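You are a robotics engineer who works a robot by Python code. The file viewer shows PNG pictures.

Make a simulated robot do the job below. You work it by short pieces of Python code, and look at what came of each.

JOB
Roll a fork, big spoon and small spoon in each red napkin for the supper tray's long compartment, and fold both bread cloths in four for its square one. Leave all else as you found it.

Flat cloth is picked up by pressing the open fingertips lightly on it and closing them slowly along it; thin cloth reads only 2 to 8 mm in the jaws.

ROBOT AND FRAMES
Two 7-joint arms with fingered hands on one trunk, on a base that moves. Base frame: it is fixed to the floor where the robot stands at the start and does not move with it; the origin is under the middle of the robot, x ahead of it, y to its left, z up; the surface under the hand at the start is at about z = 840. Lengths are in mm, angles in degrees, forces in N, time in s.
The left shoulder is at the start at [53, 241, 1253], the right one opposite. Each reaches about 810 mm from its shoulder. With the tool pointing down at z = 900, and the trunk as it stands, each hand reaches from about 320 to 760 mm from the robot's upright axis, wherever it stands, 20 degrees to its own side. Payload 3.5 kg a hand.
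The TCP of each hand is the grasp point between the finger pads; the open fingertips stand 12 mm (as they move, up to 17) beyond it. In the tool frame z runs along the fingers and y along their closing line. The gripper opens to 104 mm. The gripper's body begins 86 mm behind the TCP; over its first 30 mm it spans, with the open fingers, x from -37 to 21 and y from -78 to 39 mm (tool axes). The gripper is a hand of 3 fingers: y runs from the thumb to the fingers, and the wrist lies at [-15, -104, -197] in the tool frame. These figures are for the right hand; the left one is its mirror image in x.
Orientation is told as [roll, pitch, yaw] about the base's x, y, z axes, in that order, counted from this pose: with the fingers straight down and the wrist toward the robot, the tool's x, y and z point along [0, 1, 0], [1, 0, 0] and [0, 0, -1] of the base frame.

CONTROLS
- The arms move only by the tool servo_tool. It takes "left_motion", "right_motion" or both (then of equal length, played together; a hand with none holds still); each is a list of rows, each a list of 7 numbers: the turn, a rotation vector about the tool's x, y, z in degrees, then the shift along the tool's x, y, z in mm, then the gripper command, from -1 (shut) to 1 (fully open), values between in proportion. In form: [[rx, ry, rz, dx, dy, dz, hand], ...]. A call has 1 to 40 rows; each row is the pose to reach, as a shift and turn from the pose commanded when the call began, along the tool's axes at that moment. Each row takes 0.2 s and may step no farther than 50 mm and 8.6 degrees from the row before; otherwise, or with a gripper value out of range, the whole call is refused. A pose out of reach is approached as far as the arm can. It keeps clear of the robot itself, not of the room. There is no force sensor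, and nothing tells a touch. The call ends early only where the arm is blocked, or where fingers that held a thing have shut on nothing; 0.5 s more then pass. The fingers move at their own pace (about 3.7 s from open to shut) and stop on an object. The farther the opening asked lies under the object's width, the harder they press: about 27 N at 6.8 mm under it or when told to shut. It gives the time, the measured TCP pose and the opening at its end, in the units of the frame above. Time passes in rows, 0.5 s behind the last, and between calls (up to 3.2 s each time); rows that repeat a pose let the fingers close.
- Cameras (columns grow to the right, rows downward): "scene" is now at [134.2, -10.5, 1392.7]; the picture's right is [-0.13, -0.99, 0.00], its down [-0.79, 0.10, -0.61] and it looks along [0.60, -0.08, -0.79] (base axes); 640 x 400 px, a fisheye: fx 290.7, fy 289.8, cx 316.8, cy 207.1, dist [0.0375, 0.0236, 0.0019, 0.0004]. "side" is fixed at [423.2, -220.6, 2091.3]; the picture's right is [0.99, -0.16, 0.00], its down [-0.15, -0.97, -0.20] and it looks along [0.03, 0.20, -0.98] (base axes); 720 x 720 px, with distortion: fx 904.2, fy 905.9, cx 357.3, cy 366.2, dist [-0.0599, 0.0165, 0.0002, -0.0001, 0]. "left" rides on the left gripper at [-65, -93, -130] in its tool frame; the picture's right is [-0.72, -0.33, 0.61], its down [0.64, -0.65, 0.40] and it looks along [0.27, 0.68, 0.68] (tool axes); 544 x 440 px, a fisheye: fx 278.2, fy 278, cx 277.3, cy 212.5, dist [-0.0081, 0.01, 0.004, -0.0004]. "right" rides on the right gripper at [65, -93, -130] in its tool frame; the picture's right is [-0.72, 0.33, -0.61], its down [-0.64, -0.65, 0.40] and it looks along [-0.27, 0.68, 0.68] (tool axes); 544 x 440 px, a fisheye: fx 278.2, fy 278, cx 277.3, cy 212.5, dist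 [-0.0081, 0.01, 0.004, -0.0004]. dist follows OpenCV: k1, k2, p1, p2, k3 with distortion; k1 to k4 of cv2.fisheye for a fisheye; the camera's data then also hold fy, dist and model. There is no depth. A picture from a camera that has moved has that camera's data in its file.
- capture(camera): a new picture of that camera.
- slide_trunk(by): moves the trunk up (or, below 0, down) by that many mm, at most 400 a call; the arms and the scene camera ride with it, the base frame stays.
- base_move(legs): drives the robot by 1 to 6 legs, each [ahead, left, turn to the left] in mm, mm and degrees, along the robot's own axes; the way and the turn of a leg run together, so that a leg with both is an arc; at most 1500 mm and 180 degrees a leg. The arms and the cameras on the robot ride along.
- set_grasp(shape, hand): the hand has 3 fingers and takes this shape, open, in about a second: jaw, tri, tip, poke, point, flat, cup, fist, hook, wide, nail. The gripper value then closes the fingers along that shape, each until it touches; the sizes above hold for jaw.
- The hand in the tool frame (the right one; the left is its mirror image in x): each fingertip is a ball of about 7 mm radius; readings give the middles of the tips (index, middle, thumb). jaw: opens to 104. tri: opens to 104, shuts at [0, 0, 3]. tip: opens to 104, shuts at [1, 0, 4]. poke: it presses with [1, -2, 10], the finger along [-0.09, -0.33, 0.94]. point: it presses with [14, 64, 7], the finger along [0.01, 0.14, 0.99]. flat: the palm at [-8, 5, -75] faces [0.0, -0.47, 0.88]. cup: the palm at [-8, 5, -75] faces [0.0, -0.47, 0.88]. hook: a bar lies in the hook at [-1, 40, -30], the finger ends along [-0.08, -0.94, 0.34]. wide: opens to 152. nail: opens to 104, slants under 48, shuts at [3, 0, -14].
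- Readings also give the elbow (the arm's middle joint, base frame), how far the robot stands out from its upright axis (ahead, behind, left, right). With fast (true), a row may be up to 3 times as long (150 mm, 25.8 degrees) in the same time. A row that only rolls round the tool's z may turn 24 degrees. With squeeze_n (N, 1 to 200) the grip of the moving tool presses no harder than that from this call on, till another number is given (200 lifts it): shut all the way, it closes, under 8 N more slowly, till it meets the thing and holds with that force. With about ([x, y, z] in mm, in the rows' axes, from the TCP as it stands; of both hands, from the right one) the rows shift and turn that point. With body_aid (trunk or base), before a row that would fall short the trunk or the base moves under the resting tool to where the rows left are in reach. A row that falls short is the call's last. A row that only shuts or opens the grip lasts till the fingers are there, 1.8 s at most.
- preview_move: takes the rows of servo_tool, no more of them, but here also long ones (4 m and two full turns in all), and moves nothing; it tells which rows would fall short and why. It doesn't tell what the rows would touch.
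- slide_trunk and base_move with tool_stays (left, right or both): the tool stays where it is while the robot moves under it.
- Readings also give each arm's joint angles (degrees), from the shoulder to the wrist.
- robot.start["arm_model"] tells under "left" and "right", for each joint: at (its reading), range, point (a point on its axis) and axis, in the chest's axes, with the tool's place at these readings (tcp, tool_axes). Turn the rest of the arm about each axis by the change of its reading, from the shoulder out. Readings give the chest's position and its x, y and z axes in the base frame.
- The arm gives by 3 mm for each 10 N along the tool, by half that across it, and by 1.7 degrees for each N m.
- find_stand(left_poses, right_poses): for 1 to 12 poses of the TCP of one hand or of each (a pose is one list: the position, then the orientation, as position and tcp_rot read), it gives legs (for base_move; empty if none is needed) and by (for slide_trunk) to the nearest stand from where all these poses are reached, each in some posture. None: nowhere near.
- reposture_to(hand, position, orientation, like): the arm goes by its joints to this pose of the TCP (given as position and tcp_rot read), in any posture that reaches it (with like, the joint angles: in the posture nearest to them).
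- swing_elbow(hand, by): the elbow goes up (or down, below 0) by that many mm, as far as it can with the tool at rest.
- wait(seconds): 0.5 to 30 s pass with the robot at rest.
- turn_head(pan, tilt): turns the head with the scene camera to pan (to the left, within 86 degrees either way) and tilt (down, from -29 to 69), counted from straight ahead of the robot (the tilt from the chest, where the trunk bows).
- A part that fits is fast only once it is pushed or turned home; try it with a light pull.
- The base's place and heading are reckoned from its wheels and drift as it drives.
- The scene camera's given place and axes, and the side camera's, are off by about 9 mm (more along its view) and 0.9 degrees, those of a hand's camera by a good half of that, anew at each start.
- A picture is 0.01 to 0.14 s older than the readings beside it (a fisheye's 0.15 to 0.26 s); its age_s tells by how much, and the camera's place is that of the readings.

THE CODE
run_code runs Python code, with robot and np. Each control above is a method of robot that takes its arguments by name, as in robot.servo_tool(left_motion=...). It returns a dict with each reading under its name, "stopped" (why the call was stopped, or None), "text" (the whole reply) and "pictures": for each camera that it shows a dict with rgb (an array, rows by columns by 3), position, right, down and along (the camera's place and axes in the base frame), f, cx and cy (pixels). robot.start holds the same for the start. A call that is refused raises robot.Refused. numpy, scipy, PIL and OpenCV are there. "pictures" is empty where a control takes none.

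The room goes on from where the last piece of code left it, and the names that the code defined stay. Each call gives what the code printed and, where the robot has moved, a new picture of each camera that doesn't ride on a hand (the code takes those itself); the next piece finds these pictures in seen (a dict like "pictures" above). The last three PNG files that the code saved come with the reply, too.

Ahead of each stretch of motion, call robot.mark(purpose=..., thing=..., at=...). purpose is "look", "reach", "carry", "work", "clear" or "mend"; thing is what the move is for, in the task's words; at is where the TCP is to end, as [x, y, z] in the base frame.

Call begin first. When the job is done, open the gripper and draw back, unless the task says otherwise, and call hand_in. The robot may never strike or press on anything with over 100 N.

Request:
begin()

```text
The code runs in /workdir/runs/start0.
t: 0.0
left_position: [380.1, 152.6, 994.4]
left_tcp_rot: [0.0, 0.0, 0.0]
left_width: 103.8
left_shape: jaw
left_fingertips: [[-6.2, 58.0, 2.7], [10.8, 59.1, 3.7], [-0.3, -59.0, 2.0]]
left_joint angles: [13.2, -5.6, -16.7, 142.4, -14.1, -114.8, 6.2]
left_elbow: [121.0, 203.0, 961.0]
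right_position: [445.1, -159.3, 1020.4]
right_tcp_rot: [0.1, 0.0, -0.1]
right_width: 103.5
right_shape: jaw
right_fingertips: [[6.1, 58.1, 3.0], [-11.3, 59.3, 3.4], [-0.6, -58.9, 1.4]]
right_joint angles: [61.3, 43.0, -59.8, 130.1, 37.9, -98.3, 69.0]
right_elbow: [258.0, -428.0, 1133.0]
trunk travel left (down, up): [-349.0, 405.0]
robot x, y, heading: [0.4, 5.0, -0.0]
stands out: [520.0, 240.0, 300.0, 500.0]
chest position: [32.9, -0.0, 1255.3]
chest axes: [[0.9958, 0.0, -0.0913], [0.0, 1.0, 0.0], [0.0913, 0.0, 0.9958]]
head pan, tilt: [-7.3, 52.5]
at 0 s; pictures: scene, side
```

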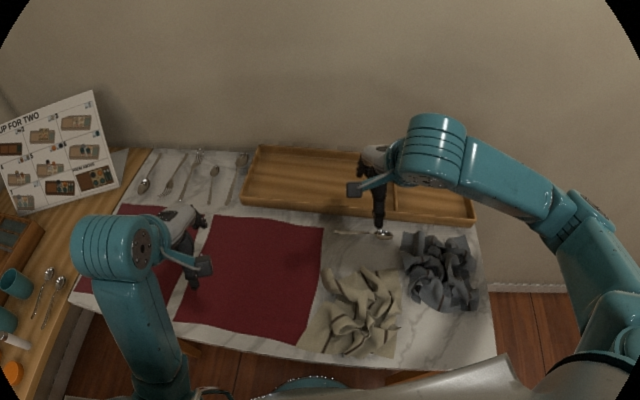

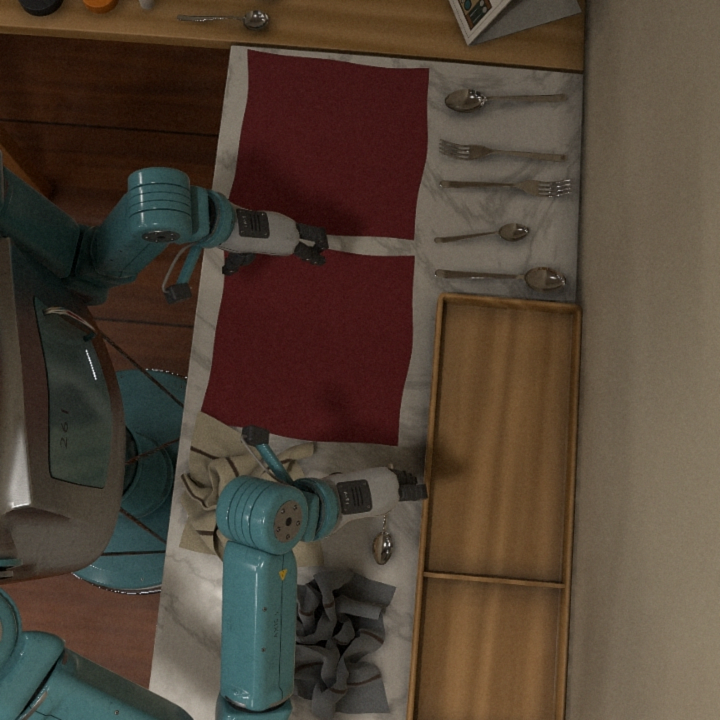

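```python
import numpy as np, cv2, time
from PIL import Image
print(robot.start.keys())
print({k:(v if k!='rgb' else v.shape) for k,v in robot.start['pictures']['scene'].items()})
print({k:(v if k!='rgb' else v.shape) for k,v in robot.start['pictures']['side'].items()})
print(robot.start['arm_model'])
P={}
for c in ['scene','side','left','right']:
    r=robot.capture(camera=c)
    P[c]=r['pictures'][c]
print(r['text'])
def up(img,s): return cv2.resize(img,None,fx=s,fy=s,interpolation=cv2.INTER_CUBIC)
def save(n,img): Image.fromarray(img).save(n)
save('a.png',up(P['scene']['rgb'],2.5))
save('b.png',up(P['side']['rgb'],2))
save('c.png',up(np.hstack([P['left']['rgb'],P['right']['rgb']]),1.6))
```

```text
dict_keys(['stopped', 'text', 't', 'left_position', 'left_tcp_rot', 'left_width', 'left_shape', 'left_fingertips', 'left_joint angles', 'left_elbow', 'right_position', 'right_tcp_rot', 'right_width', 'right_shape', 'right_fingertips', 'right_joint angles', 'right_elbow', 'trunk travel left (down, up)', 'robot x, y, heading', 'stands out', 'chest position', 'chest axes', 'head pan, tilt', 'pictures', 'arm_model'])
{'position': array([ 134.2,  -10.5, 1392.7]), 'right': array([-0.1266, -0.992 ,  0.    ]), 'down': array([-0.7865,  0.1003, -0.6094]), 'along': array([ 0.6045, -0.0771, -0.7928]), 'f': 290.7, 'cx': 316.8, 'cy': 207.1, 'fy': 289.8, 'dist': array([0.0375, 0.0236, 0.0019, 0.0004]), 'model': 'fisheye', 'age_s': 0.244, 'rgb': (400, 640, 3)}
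{'position': array([ 423.2, -220.6, 2091.3]), 'right': array([ 0.9876, -0.157 ,  0.    ]), 'down': array([-0.1537, -0.9669, -0.2038]), 'along': array([ 0.032 ,  0.2013, -0.979 ]), 'f': 904.2, 'cx': 357.3, 'cy': 366.2, 'fy': 905.9, 'dist': array([-0.0599,  0.0165,  0.0002, -0.0001,  0.    ]), 'model': 'radial', 'age_s': 0.096, 'rgb': (720, 720, 3)}
{'left': {'at': [13.2, -5.56, -16.68, 142.36, -14.07, -114.83, 6.17], 'range': [[-66.0, 170.0], [-23.0, 147.0], [-147.0, 147.0], [2.0, 144.0], [-164.0, 164.0], [-115.0, 115.0], [-172.0, 172.0]], 'point': [[20.0, 173.5, 0.0], [20.0, 240.5, 0.0], [40.6, 231.7, -87.7], [115.1, 203.1, -285.2], [174.6, 186.2, -214.9], [247.6, 167.7, -41.2], [284.5, 167.7, -81.9]], 'axis': [[0.0, -1.0, 0.0], [0.9736, 0.0, 0.2283], [-0.2272, 0.097, 0.969], [-0.3007, -0.9534, 0.0249], [-0.3857, 0.0977, -0.9174], [-0.0797, -0.9942, -0.0724], [-0.6722, -0.0001, 0.7404]], 'slides': [False, False, False, False, False, False, False], 'tcp': [369.6, 152.6, -228.1], 'tool_axes': [[0.0001, 1.0, 0.0001], [0.9958, -0.0001, 0.0912], [0.0912, 0.0001, -0.9958]]}, 'right': {'at': [61.35, 43.0, -59.8, 130.06, 37.88, -98.33, 68.96], 'range': [[-66.0, 170.0], [-23.0, 147.0], [-147.0, 147.0], [2.0, 144.0], [-164.0, 164.0], [-115.0, 115.0], [-172.0, 172.0]], 'point': [[20.0, -173.5, 0.0], [20.0, -240.5, 0.0], [78.1, -302.2, -31.7], [235.4, -428.0, -101.2], [278.4, -349.1, -75.1], [310.1, -174.5, -9.3], [347.1, -174.5, -50.1]], 'axis': [[0.0, -1.0, 0.0], [-0.4795, 0.0, -0.8775], [0.6418, -0.6819, -0.3507], [0.1135, -0.3679, 0.9229], [0.1674, 0.9227, 0.3472], [0.6909, -0.361, 0.6264], [0.6716, -0.0001, -0.7409]], 'slides': [False, False, False, False, False, False, False], 'tcp': [432.0, -159.3, -196.3], 'tool_axes': [[0.0017, 1.0, 0.0014], [0.9959, -0.0018, 0.0905], [0.0905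, 0.0012, -0.9959]]}}
taken
at 0 s; pictures: a.png, b.png, c.png
```

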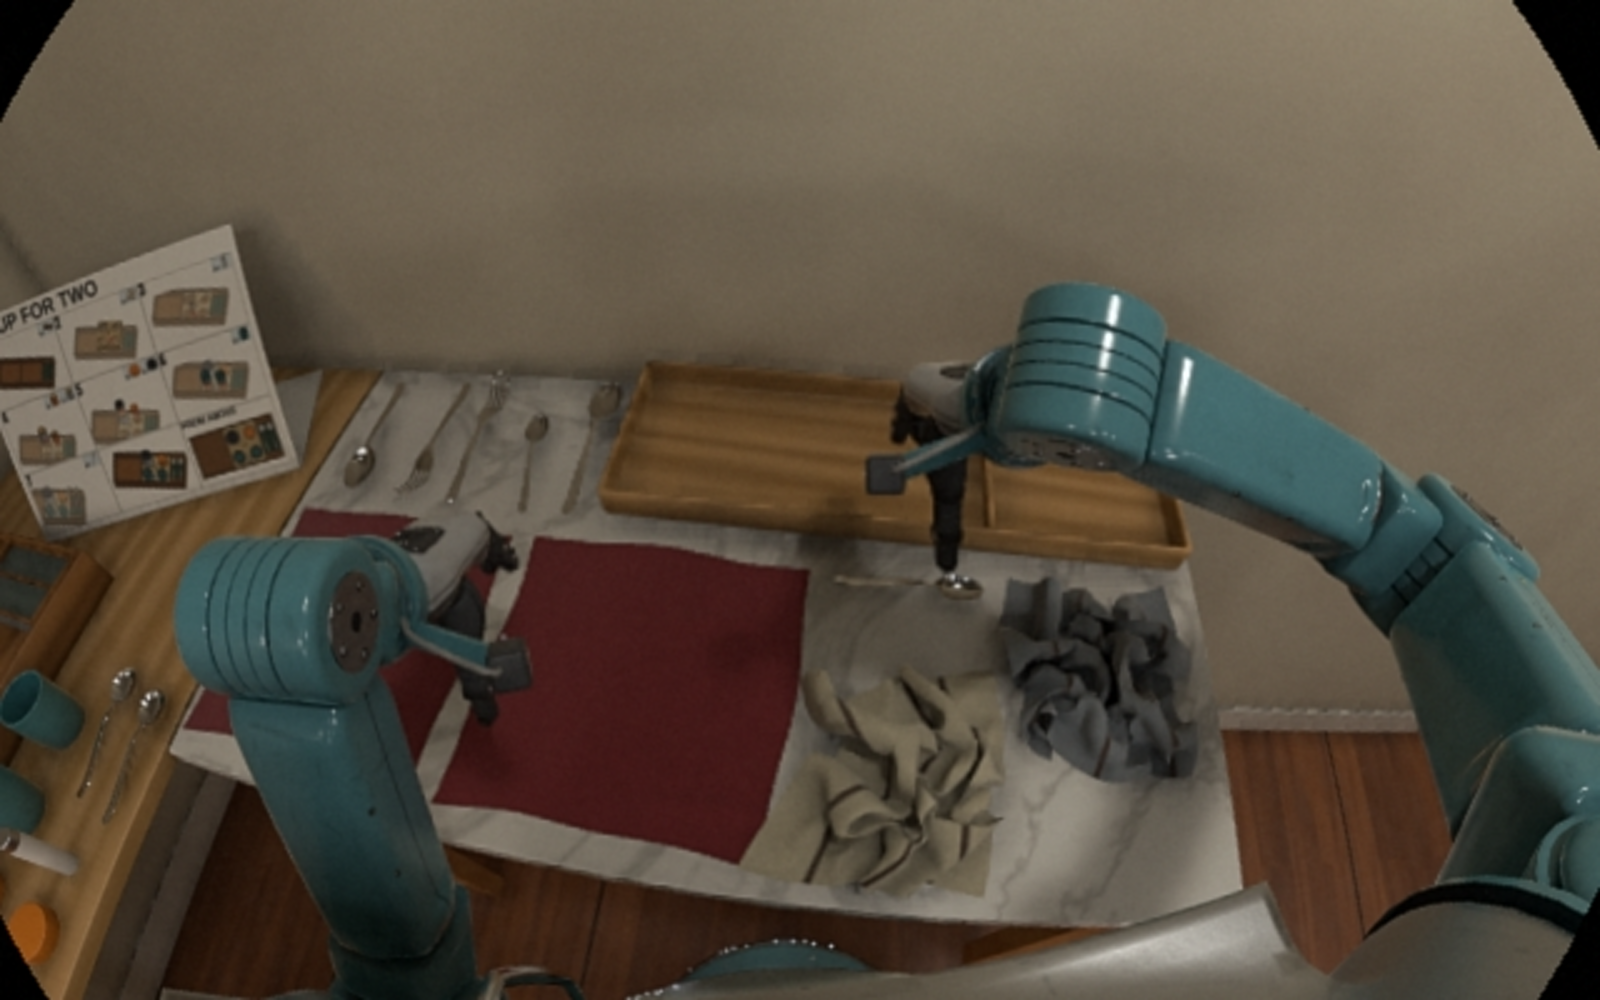

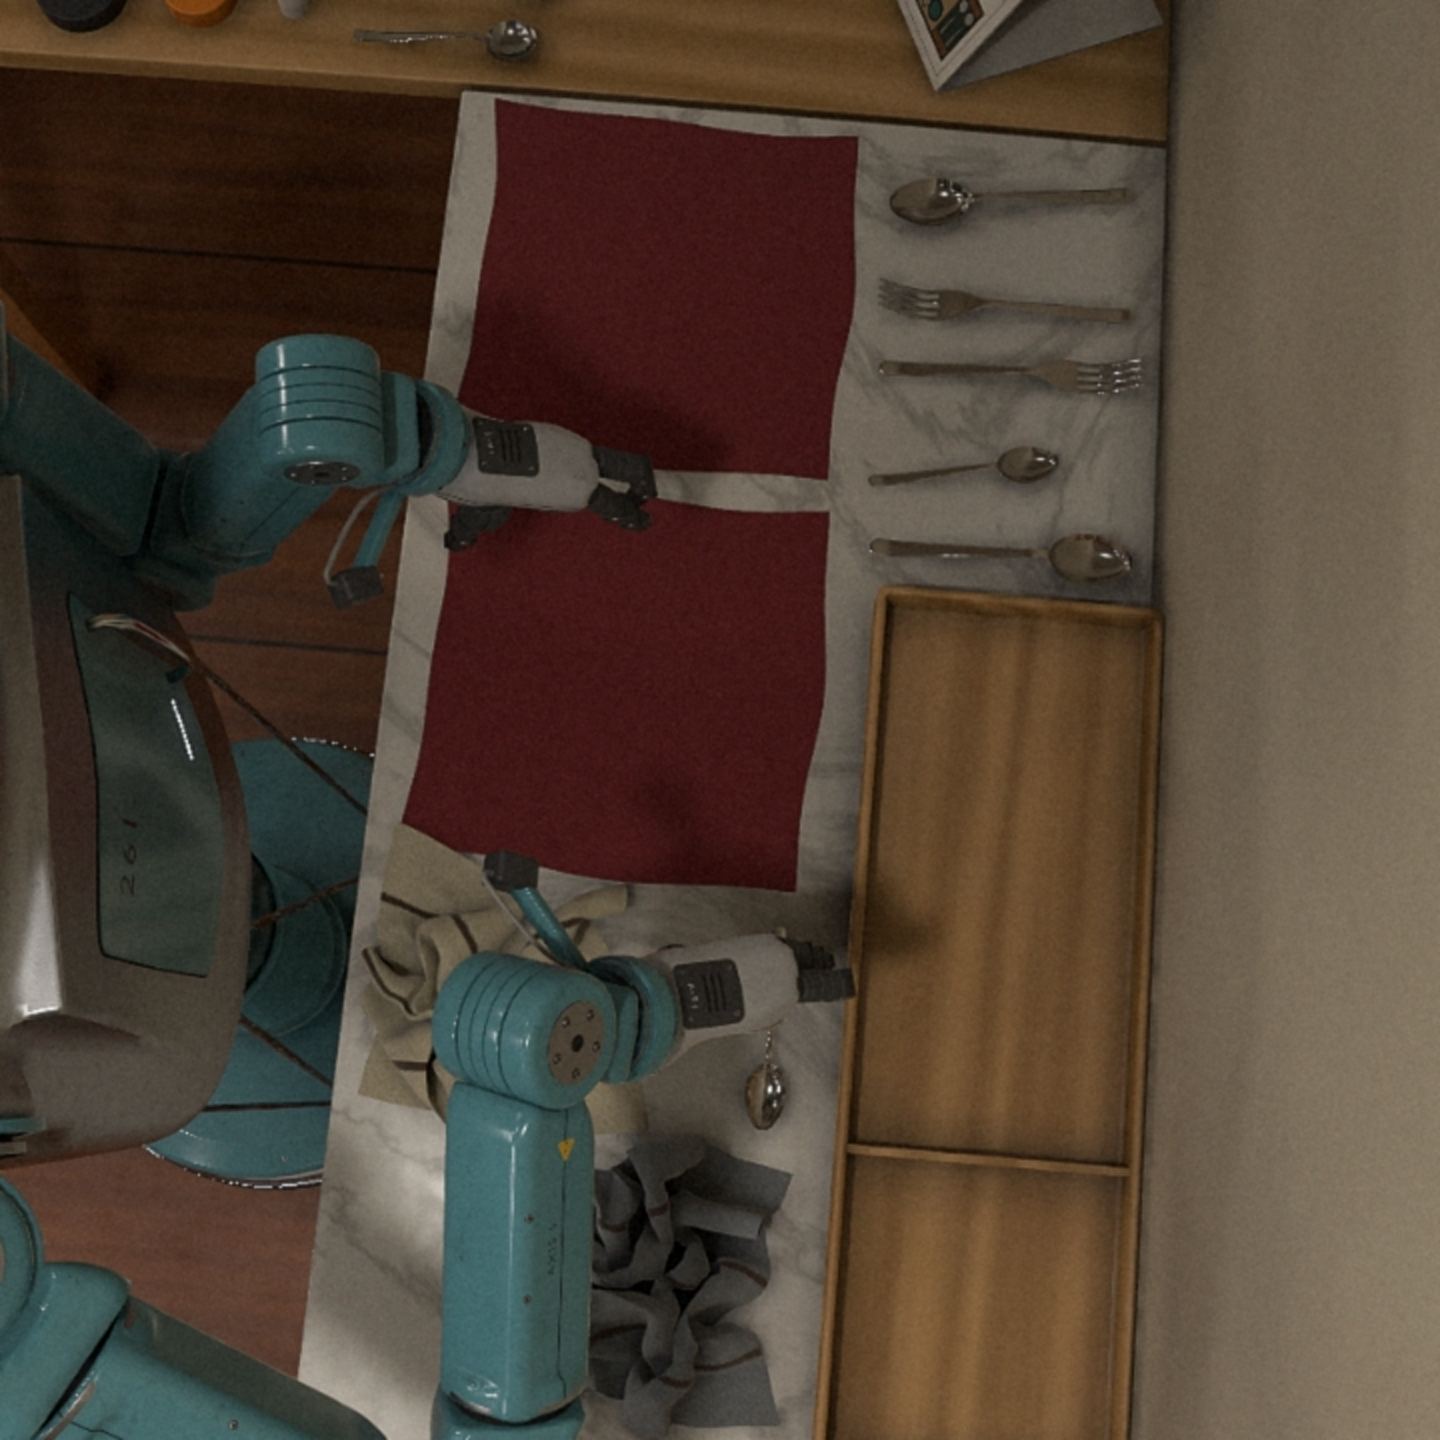

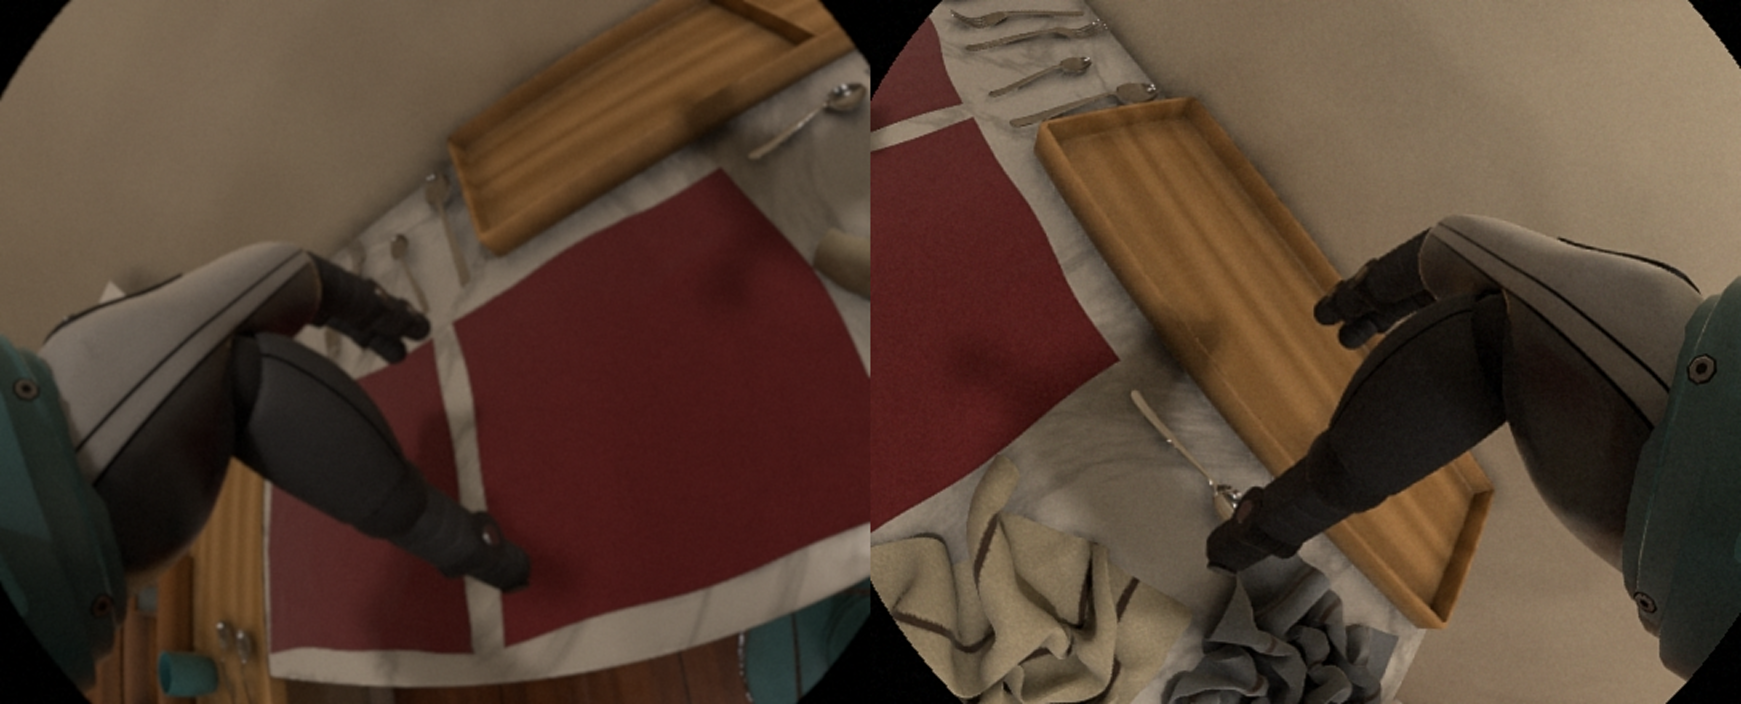

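```python
from scipy.spatial.transform import Rotation as Rot
def camR(p): 
    M=np.array([p['right'],p['down'],p['along']],float)
    u,_,vt=np.linalg.svd(M); return u@vt
def proj(p,X):
    X=np.asarray(X,float); sh=X.shape[:-1]
    Y=(X.reshape(-1,3)-p['position'])@camR(p).T
    d=p['dist']
    if p['model']=='fisheye':
        r=np.hypot(Y[:,0],Y[:,1])+1e-9; th=np.arctan2(r,Y[:,2])
        td=th*(1+d[0]*th**2+d[1]*th**4+d[2]*th**6+d[3]*th**8)
        x=Y[:,0]/r*td; y=Y[:,1]/r*td
    else:
        a=Y[:,0]/Y[:,2]; b=Y[:,1]/Y[:,2]; r2=a*a+b*b
        k=1+d[0]*r2+d[1]*r2**2+d[4]*r2**3
        x=a*k+2*d[2]*a*b+d[3]*(r2+2*a*a); y=b*k+d[2]*(r2+2*b*b)+2*d[3]*a*b
    return np.stack([x*p['f']+p['cx'],y*p['fy']+p['cy']],-1).reshape(sh+(2,))
def ray(p,uv):
    uv=np.asarray(uv,float).reshape(-1,2)
    x=(uv[:,0]-p['cx'])/p['f']; y=(uv[:,1]-p['cy'])/p['fy']; d=p['dist']
    if p['model']=='fisheye':
        td=np.hypot(x,y)+1e-12; th=td.copy()
        for _ in range(20):
            f=th*(1+d[0]*th**2+d[1]*th**4+d[2]*th**6+d[3]*th**8)-td
            fp=1+3*d[0]*th**2+5*d[1]*th**4+7*d[2]*th**6+9*d[3]*th**8
            th-=f/fp
        v=np.stack([x/td*np.sin(th),y/td*np.sin(th),np.cos(th)],-1)
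    else:
        a=x.copy();b=y.copy()
        for _ in range(20):
            r2=a*a+b*b;k=1+d[0]*r2+d[1]*r2**2+d[4]*r2**3
            a=(x-2*d[2]*a*b-d[3]*(r2+2*a*a))/k; b=(y-d[2]*(r2+2*b*b)-2*d[3]*a*b)/k
        v=np.stack([a,b,np.ones_like(a)],-1); v/=np.linalg.norm(v,axis=1)[:,None]
    return v@camR(p)
def onz(p,uv,z=840):
    v=ray(p,uv); t=(z-p['position'][2])/v[:,2]
    return p['position']+v*t[:,None]
def tri(obs):
    A=np.zeros((3,3));b=np.zeros(3);L=[]
    for p,uv in obs:
        v=ray(p,uv)[0];M=np.eye(3)-np.outer(v,v);A+=M;b+=M@p['position'];L.append((M,p['position']))
    X=np.linalg.solve(A,b)
    return X,[round(float(np.linalg.norm(M@(X-c))),1) for M,c in L]
def ortho(p,x0,x1,y0,y1,z=840,s=1.0,grid=50,gain=1.5):
    # picture: up = +x, left = +y
    xs=np.arange(x1,x0,-1/s); ys=np.arange(y1,y0,-1/s)
    X,Y=np.meshgrid(xs,ys,indexing='ij')
    uv=proj(p,np.stack([X,Y,np.full_like(X,z)],-1)).astype(np.float32)
    im=cv2.remap(p['rgb'],uv[...,0],uv[...,1],cv2.INTER_CUBIC)
    im=(255*np.clip(im/255.*gain,0,1)**0.85).astype(np.uint8).copy()
    if grid:
        ov=im.copy()
        for x in np.arange(np.ceil(x0/grid)*grid,x1,grid):
            r=int(round((x1-x)*s)); cv2.line(ov,(0,r),(im.shape[1],r),(0,255,255),1)
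        for y in np.arange(np.ceil(y0/grid)*grid,y1,grid):
            c=int(round((y1-y)*s)); cv2.line(ov,(c,0),(c,im.shape[0]),(0,255,255),1)
        im=cv2.addWeighted(im,0.75,ov,0.25,0)
        for x in np.arange(np.ceil(x0/grid)*grid,x1,grid):
            r=int(round((x1-x)*s)); cv2.putText(im,str(int(x)),(2,r-2),0,0.42,(255,255,0),1,cv2.LINE_AA)
        for y in np.arange(np.ceil(y0/grid)*grid,y1,grid):
            c=int(round((y1-y)*s)); cv2.putText(im,str(int(y)),(c+2,12),0,0.42,(255,255,0),1,cv2.LINE_AA)
    return im
save('a.png',ortho(P['side'],150,850,-600,600,s=1.5))
save('b.png',ortho(P['scene'],150,850,-600,600,s=1.5))
save('c.png',np.vstack([ortho(P['left'],150,850,-600,600,s=1.2),ortho(P['right'],150,850,-600,600,s=1.2)]))
```

```text
at 0 s; pictures: a.png, b.png, c.png
```

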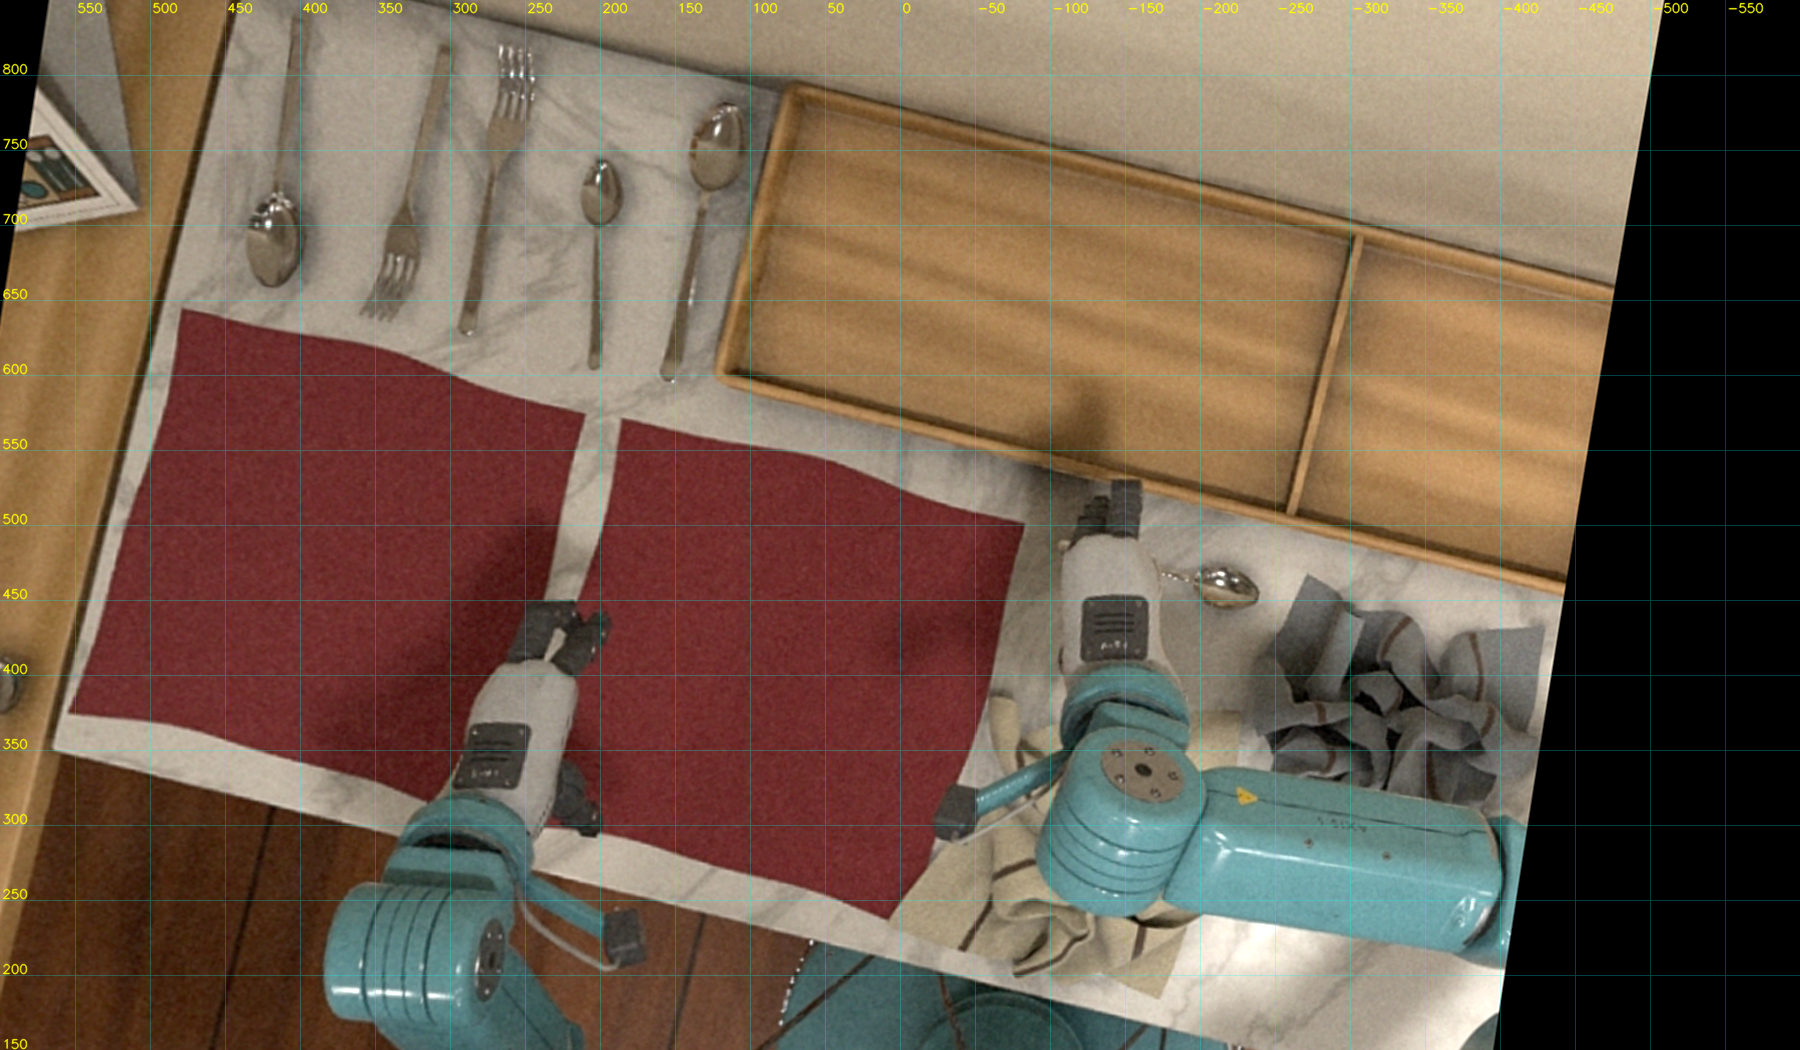

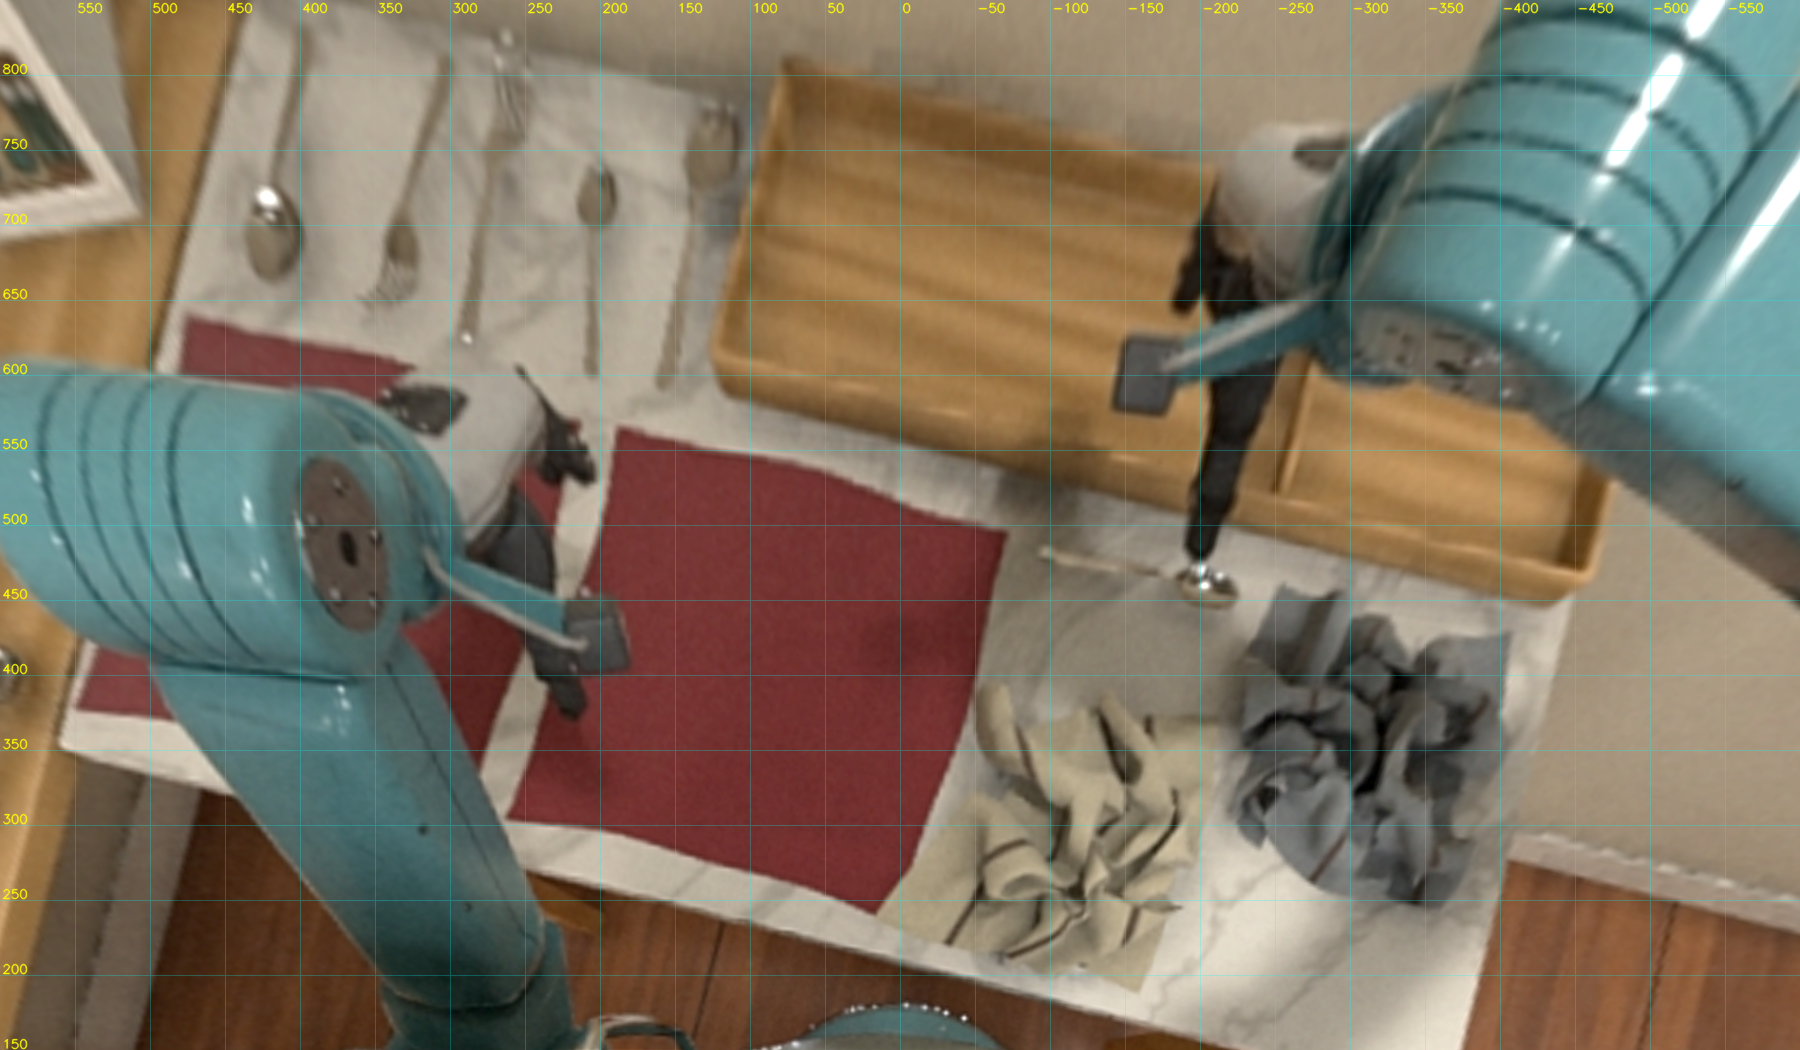

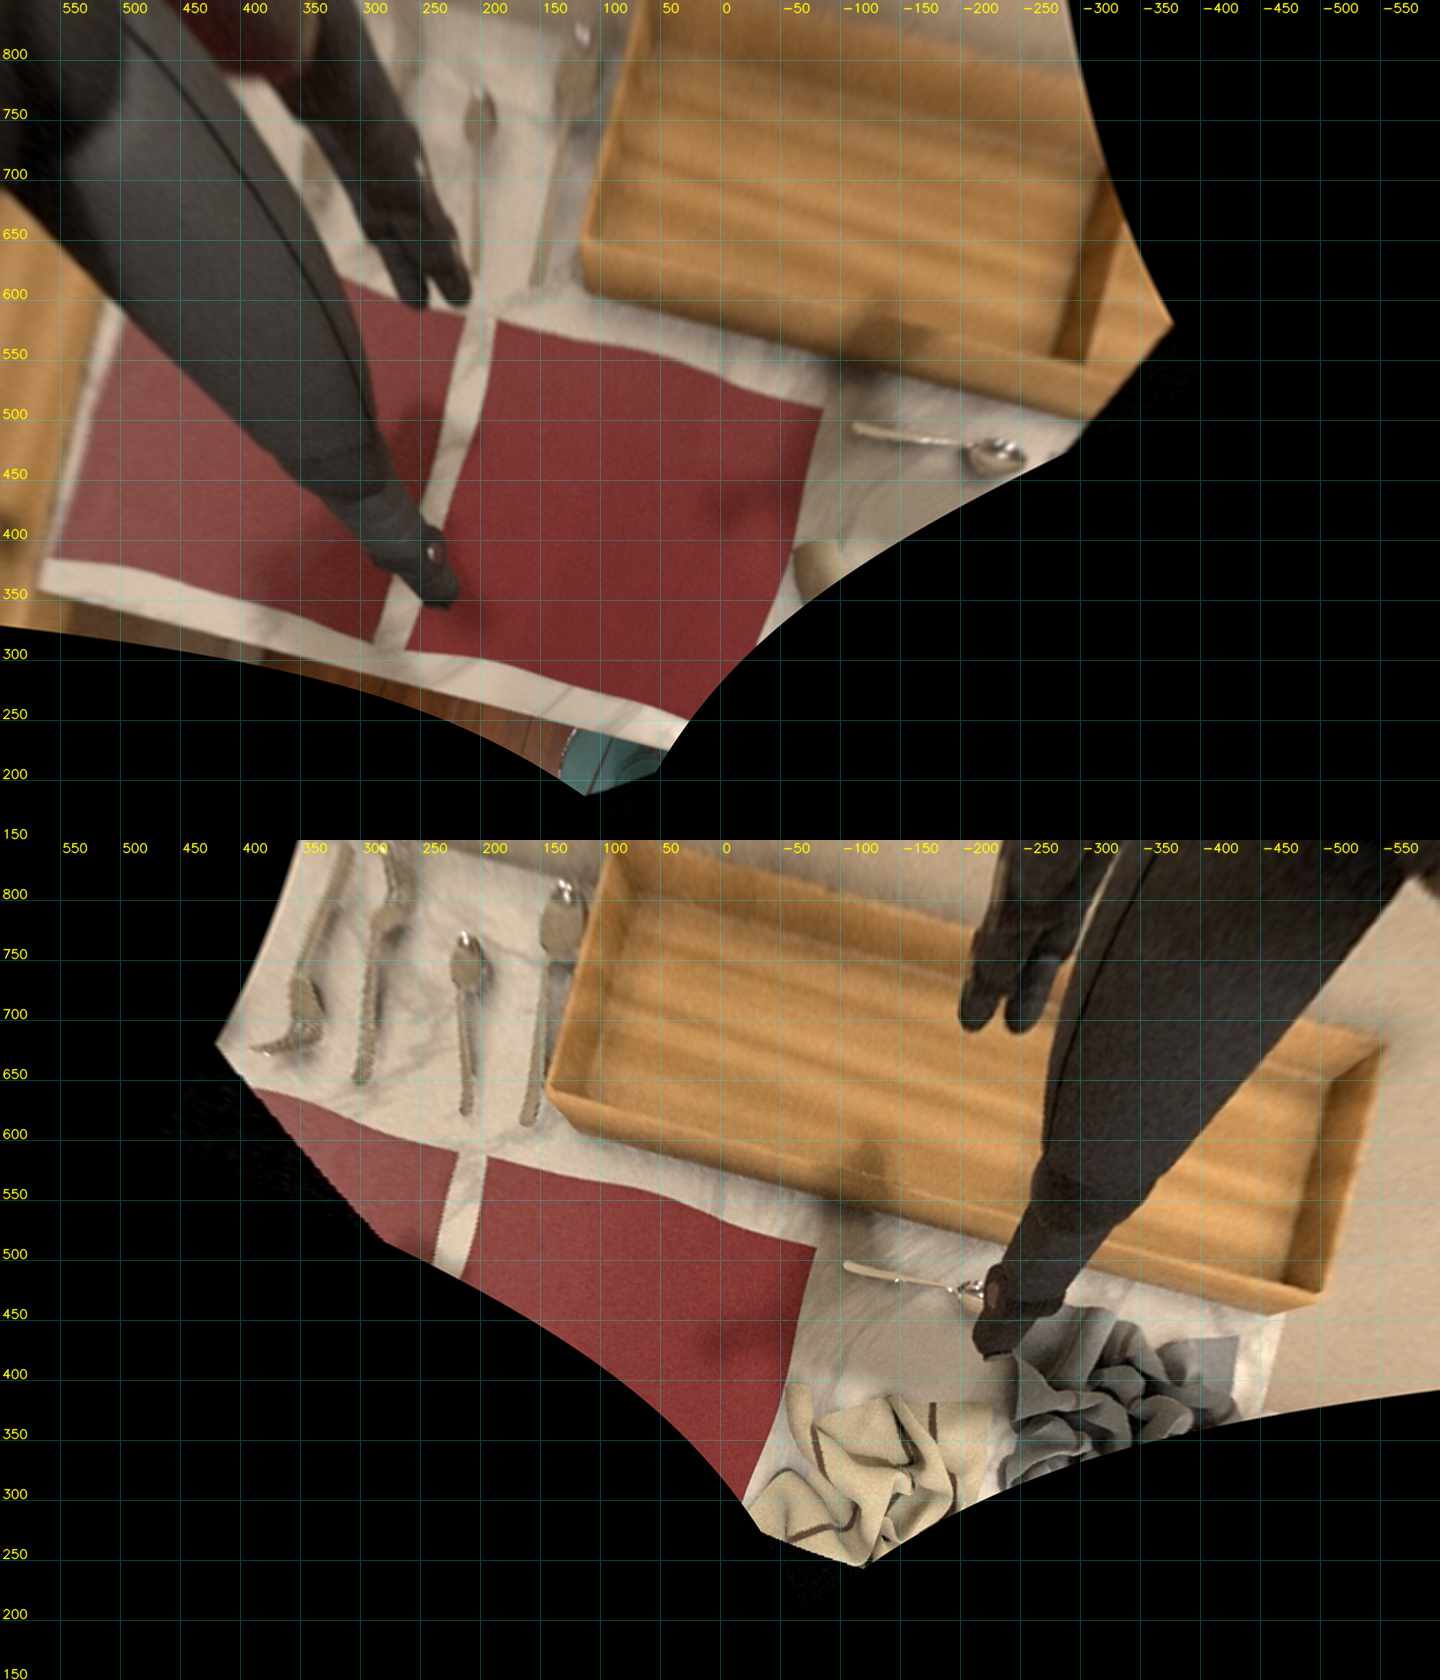

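```python
def crop(p,uv,h=20,s=8,gain=1.6,mark=True):
    u,v=uv
    M=np.array([[1/s,0,u-h],[0,1/s,v-h]],float)
    im=cv2.warpAffine(p['rgb'],M,(2*h*s,2*h*s),flags=cv2.INTER_CUBIC|cv2.WARP_INVERSE_MAP)
    im=np.clip(im*gain,0,255).astype(np.uint8).copy()
    if mark: cv2.drawMarker(im,(h*s,h*s),(0,255,0),cv2.MARKER_CROSS,9,1)
    return im
def zoom(p,u0,v0,u1,v1,s=4,gain=1.6):
    im=up(p['rgb'][v0:v1,u0:u1],s); return (255*np.clip(im/255.*gain,0,1)**0.9).astype(np.uint8)
save('a.png',zoom(P['side'],420,70,600,320,6))
save('b.png',zoom(P['right'],0,230,360,440,5))
save('c.png',zoom(P['scene'],280,210,500,380,8))
```

```text
at 0 s; pictures: a.png, b.png, c.png
```

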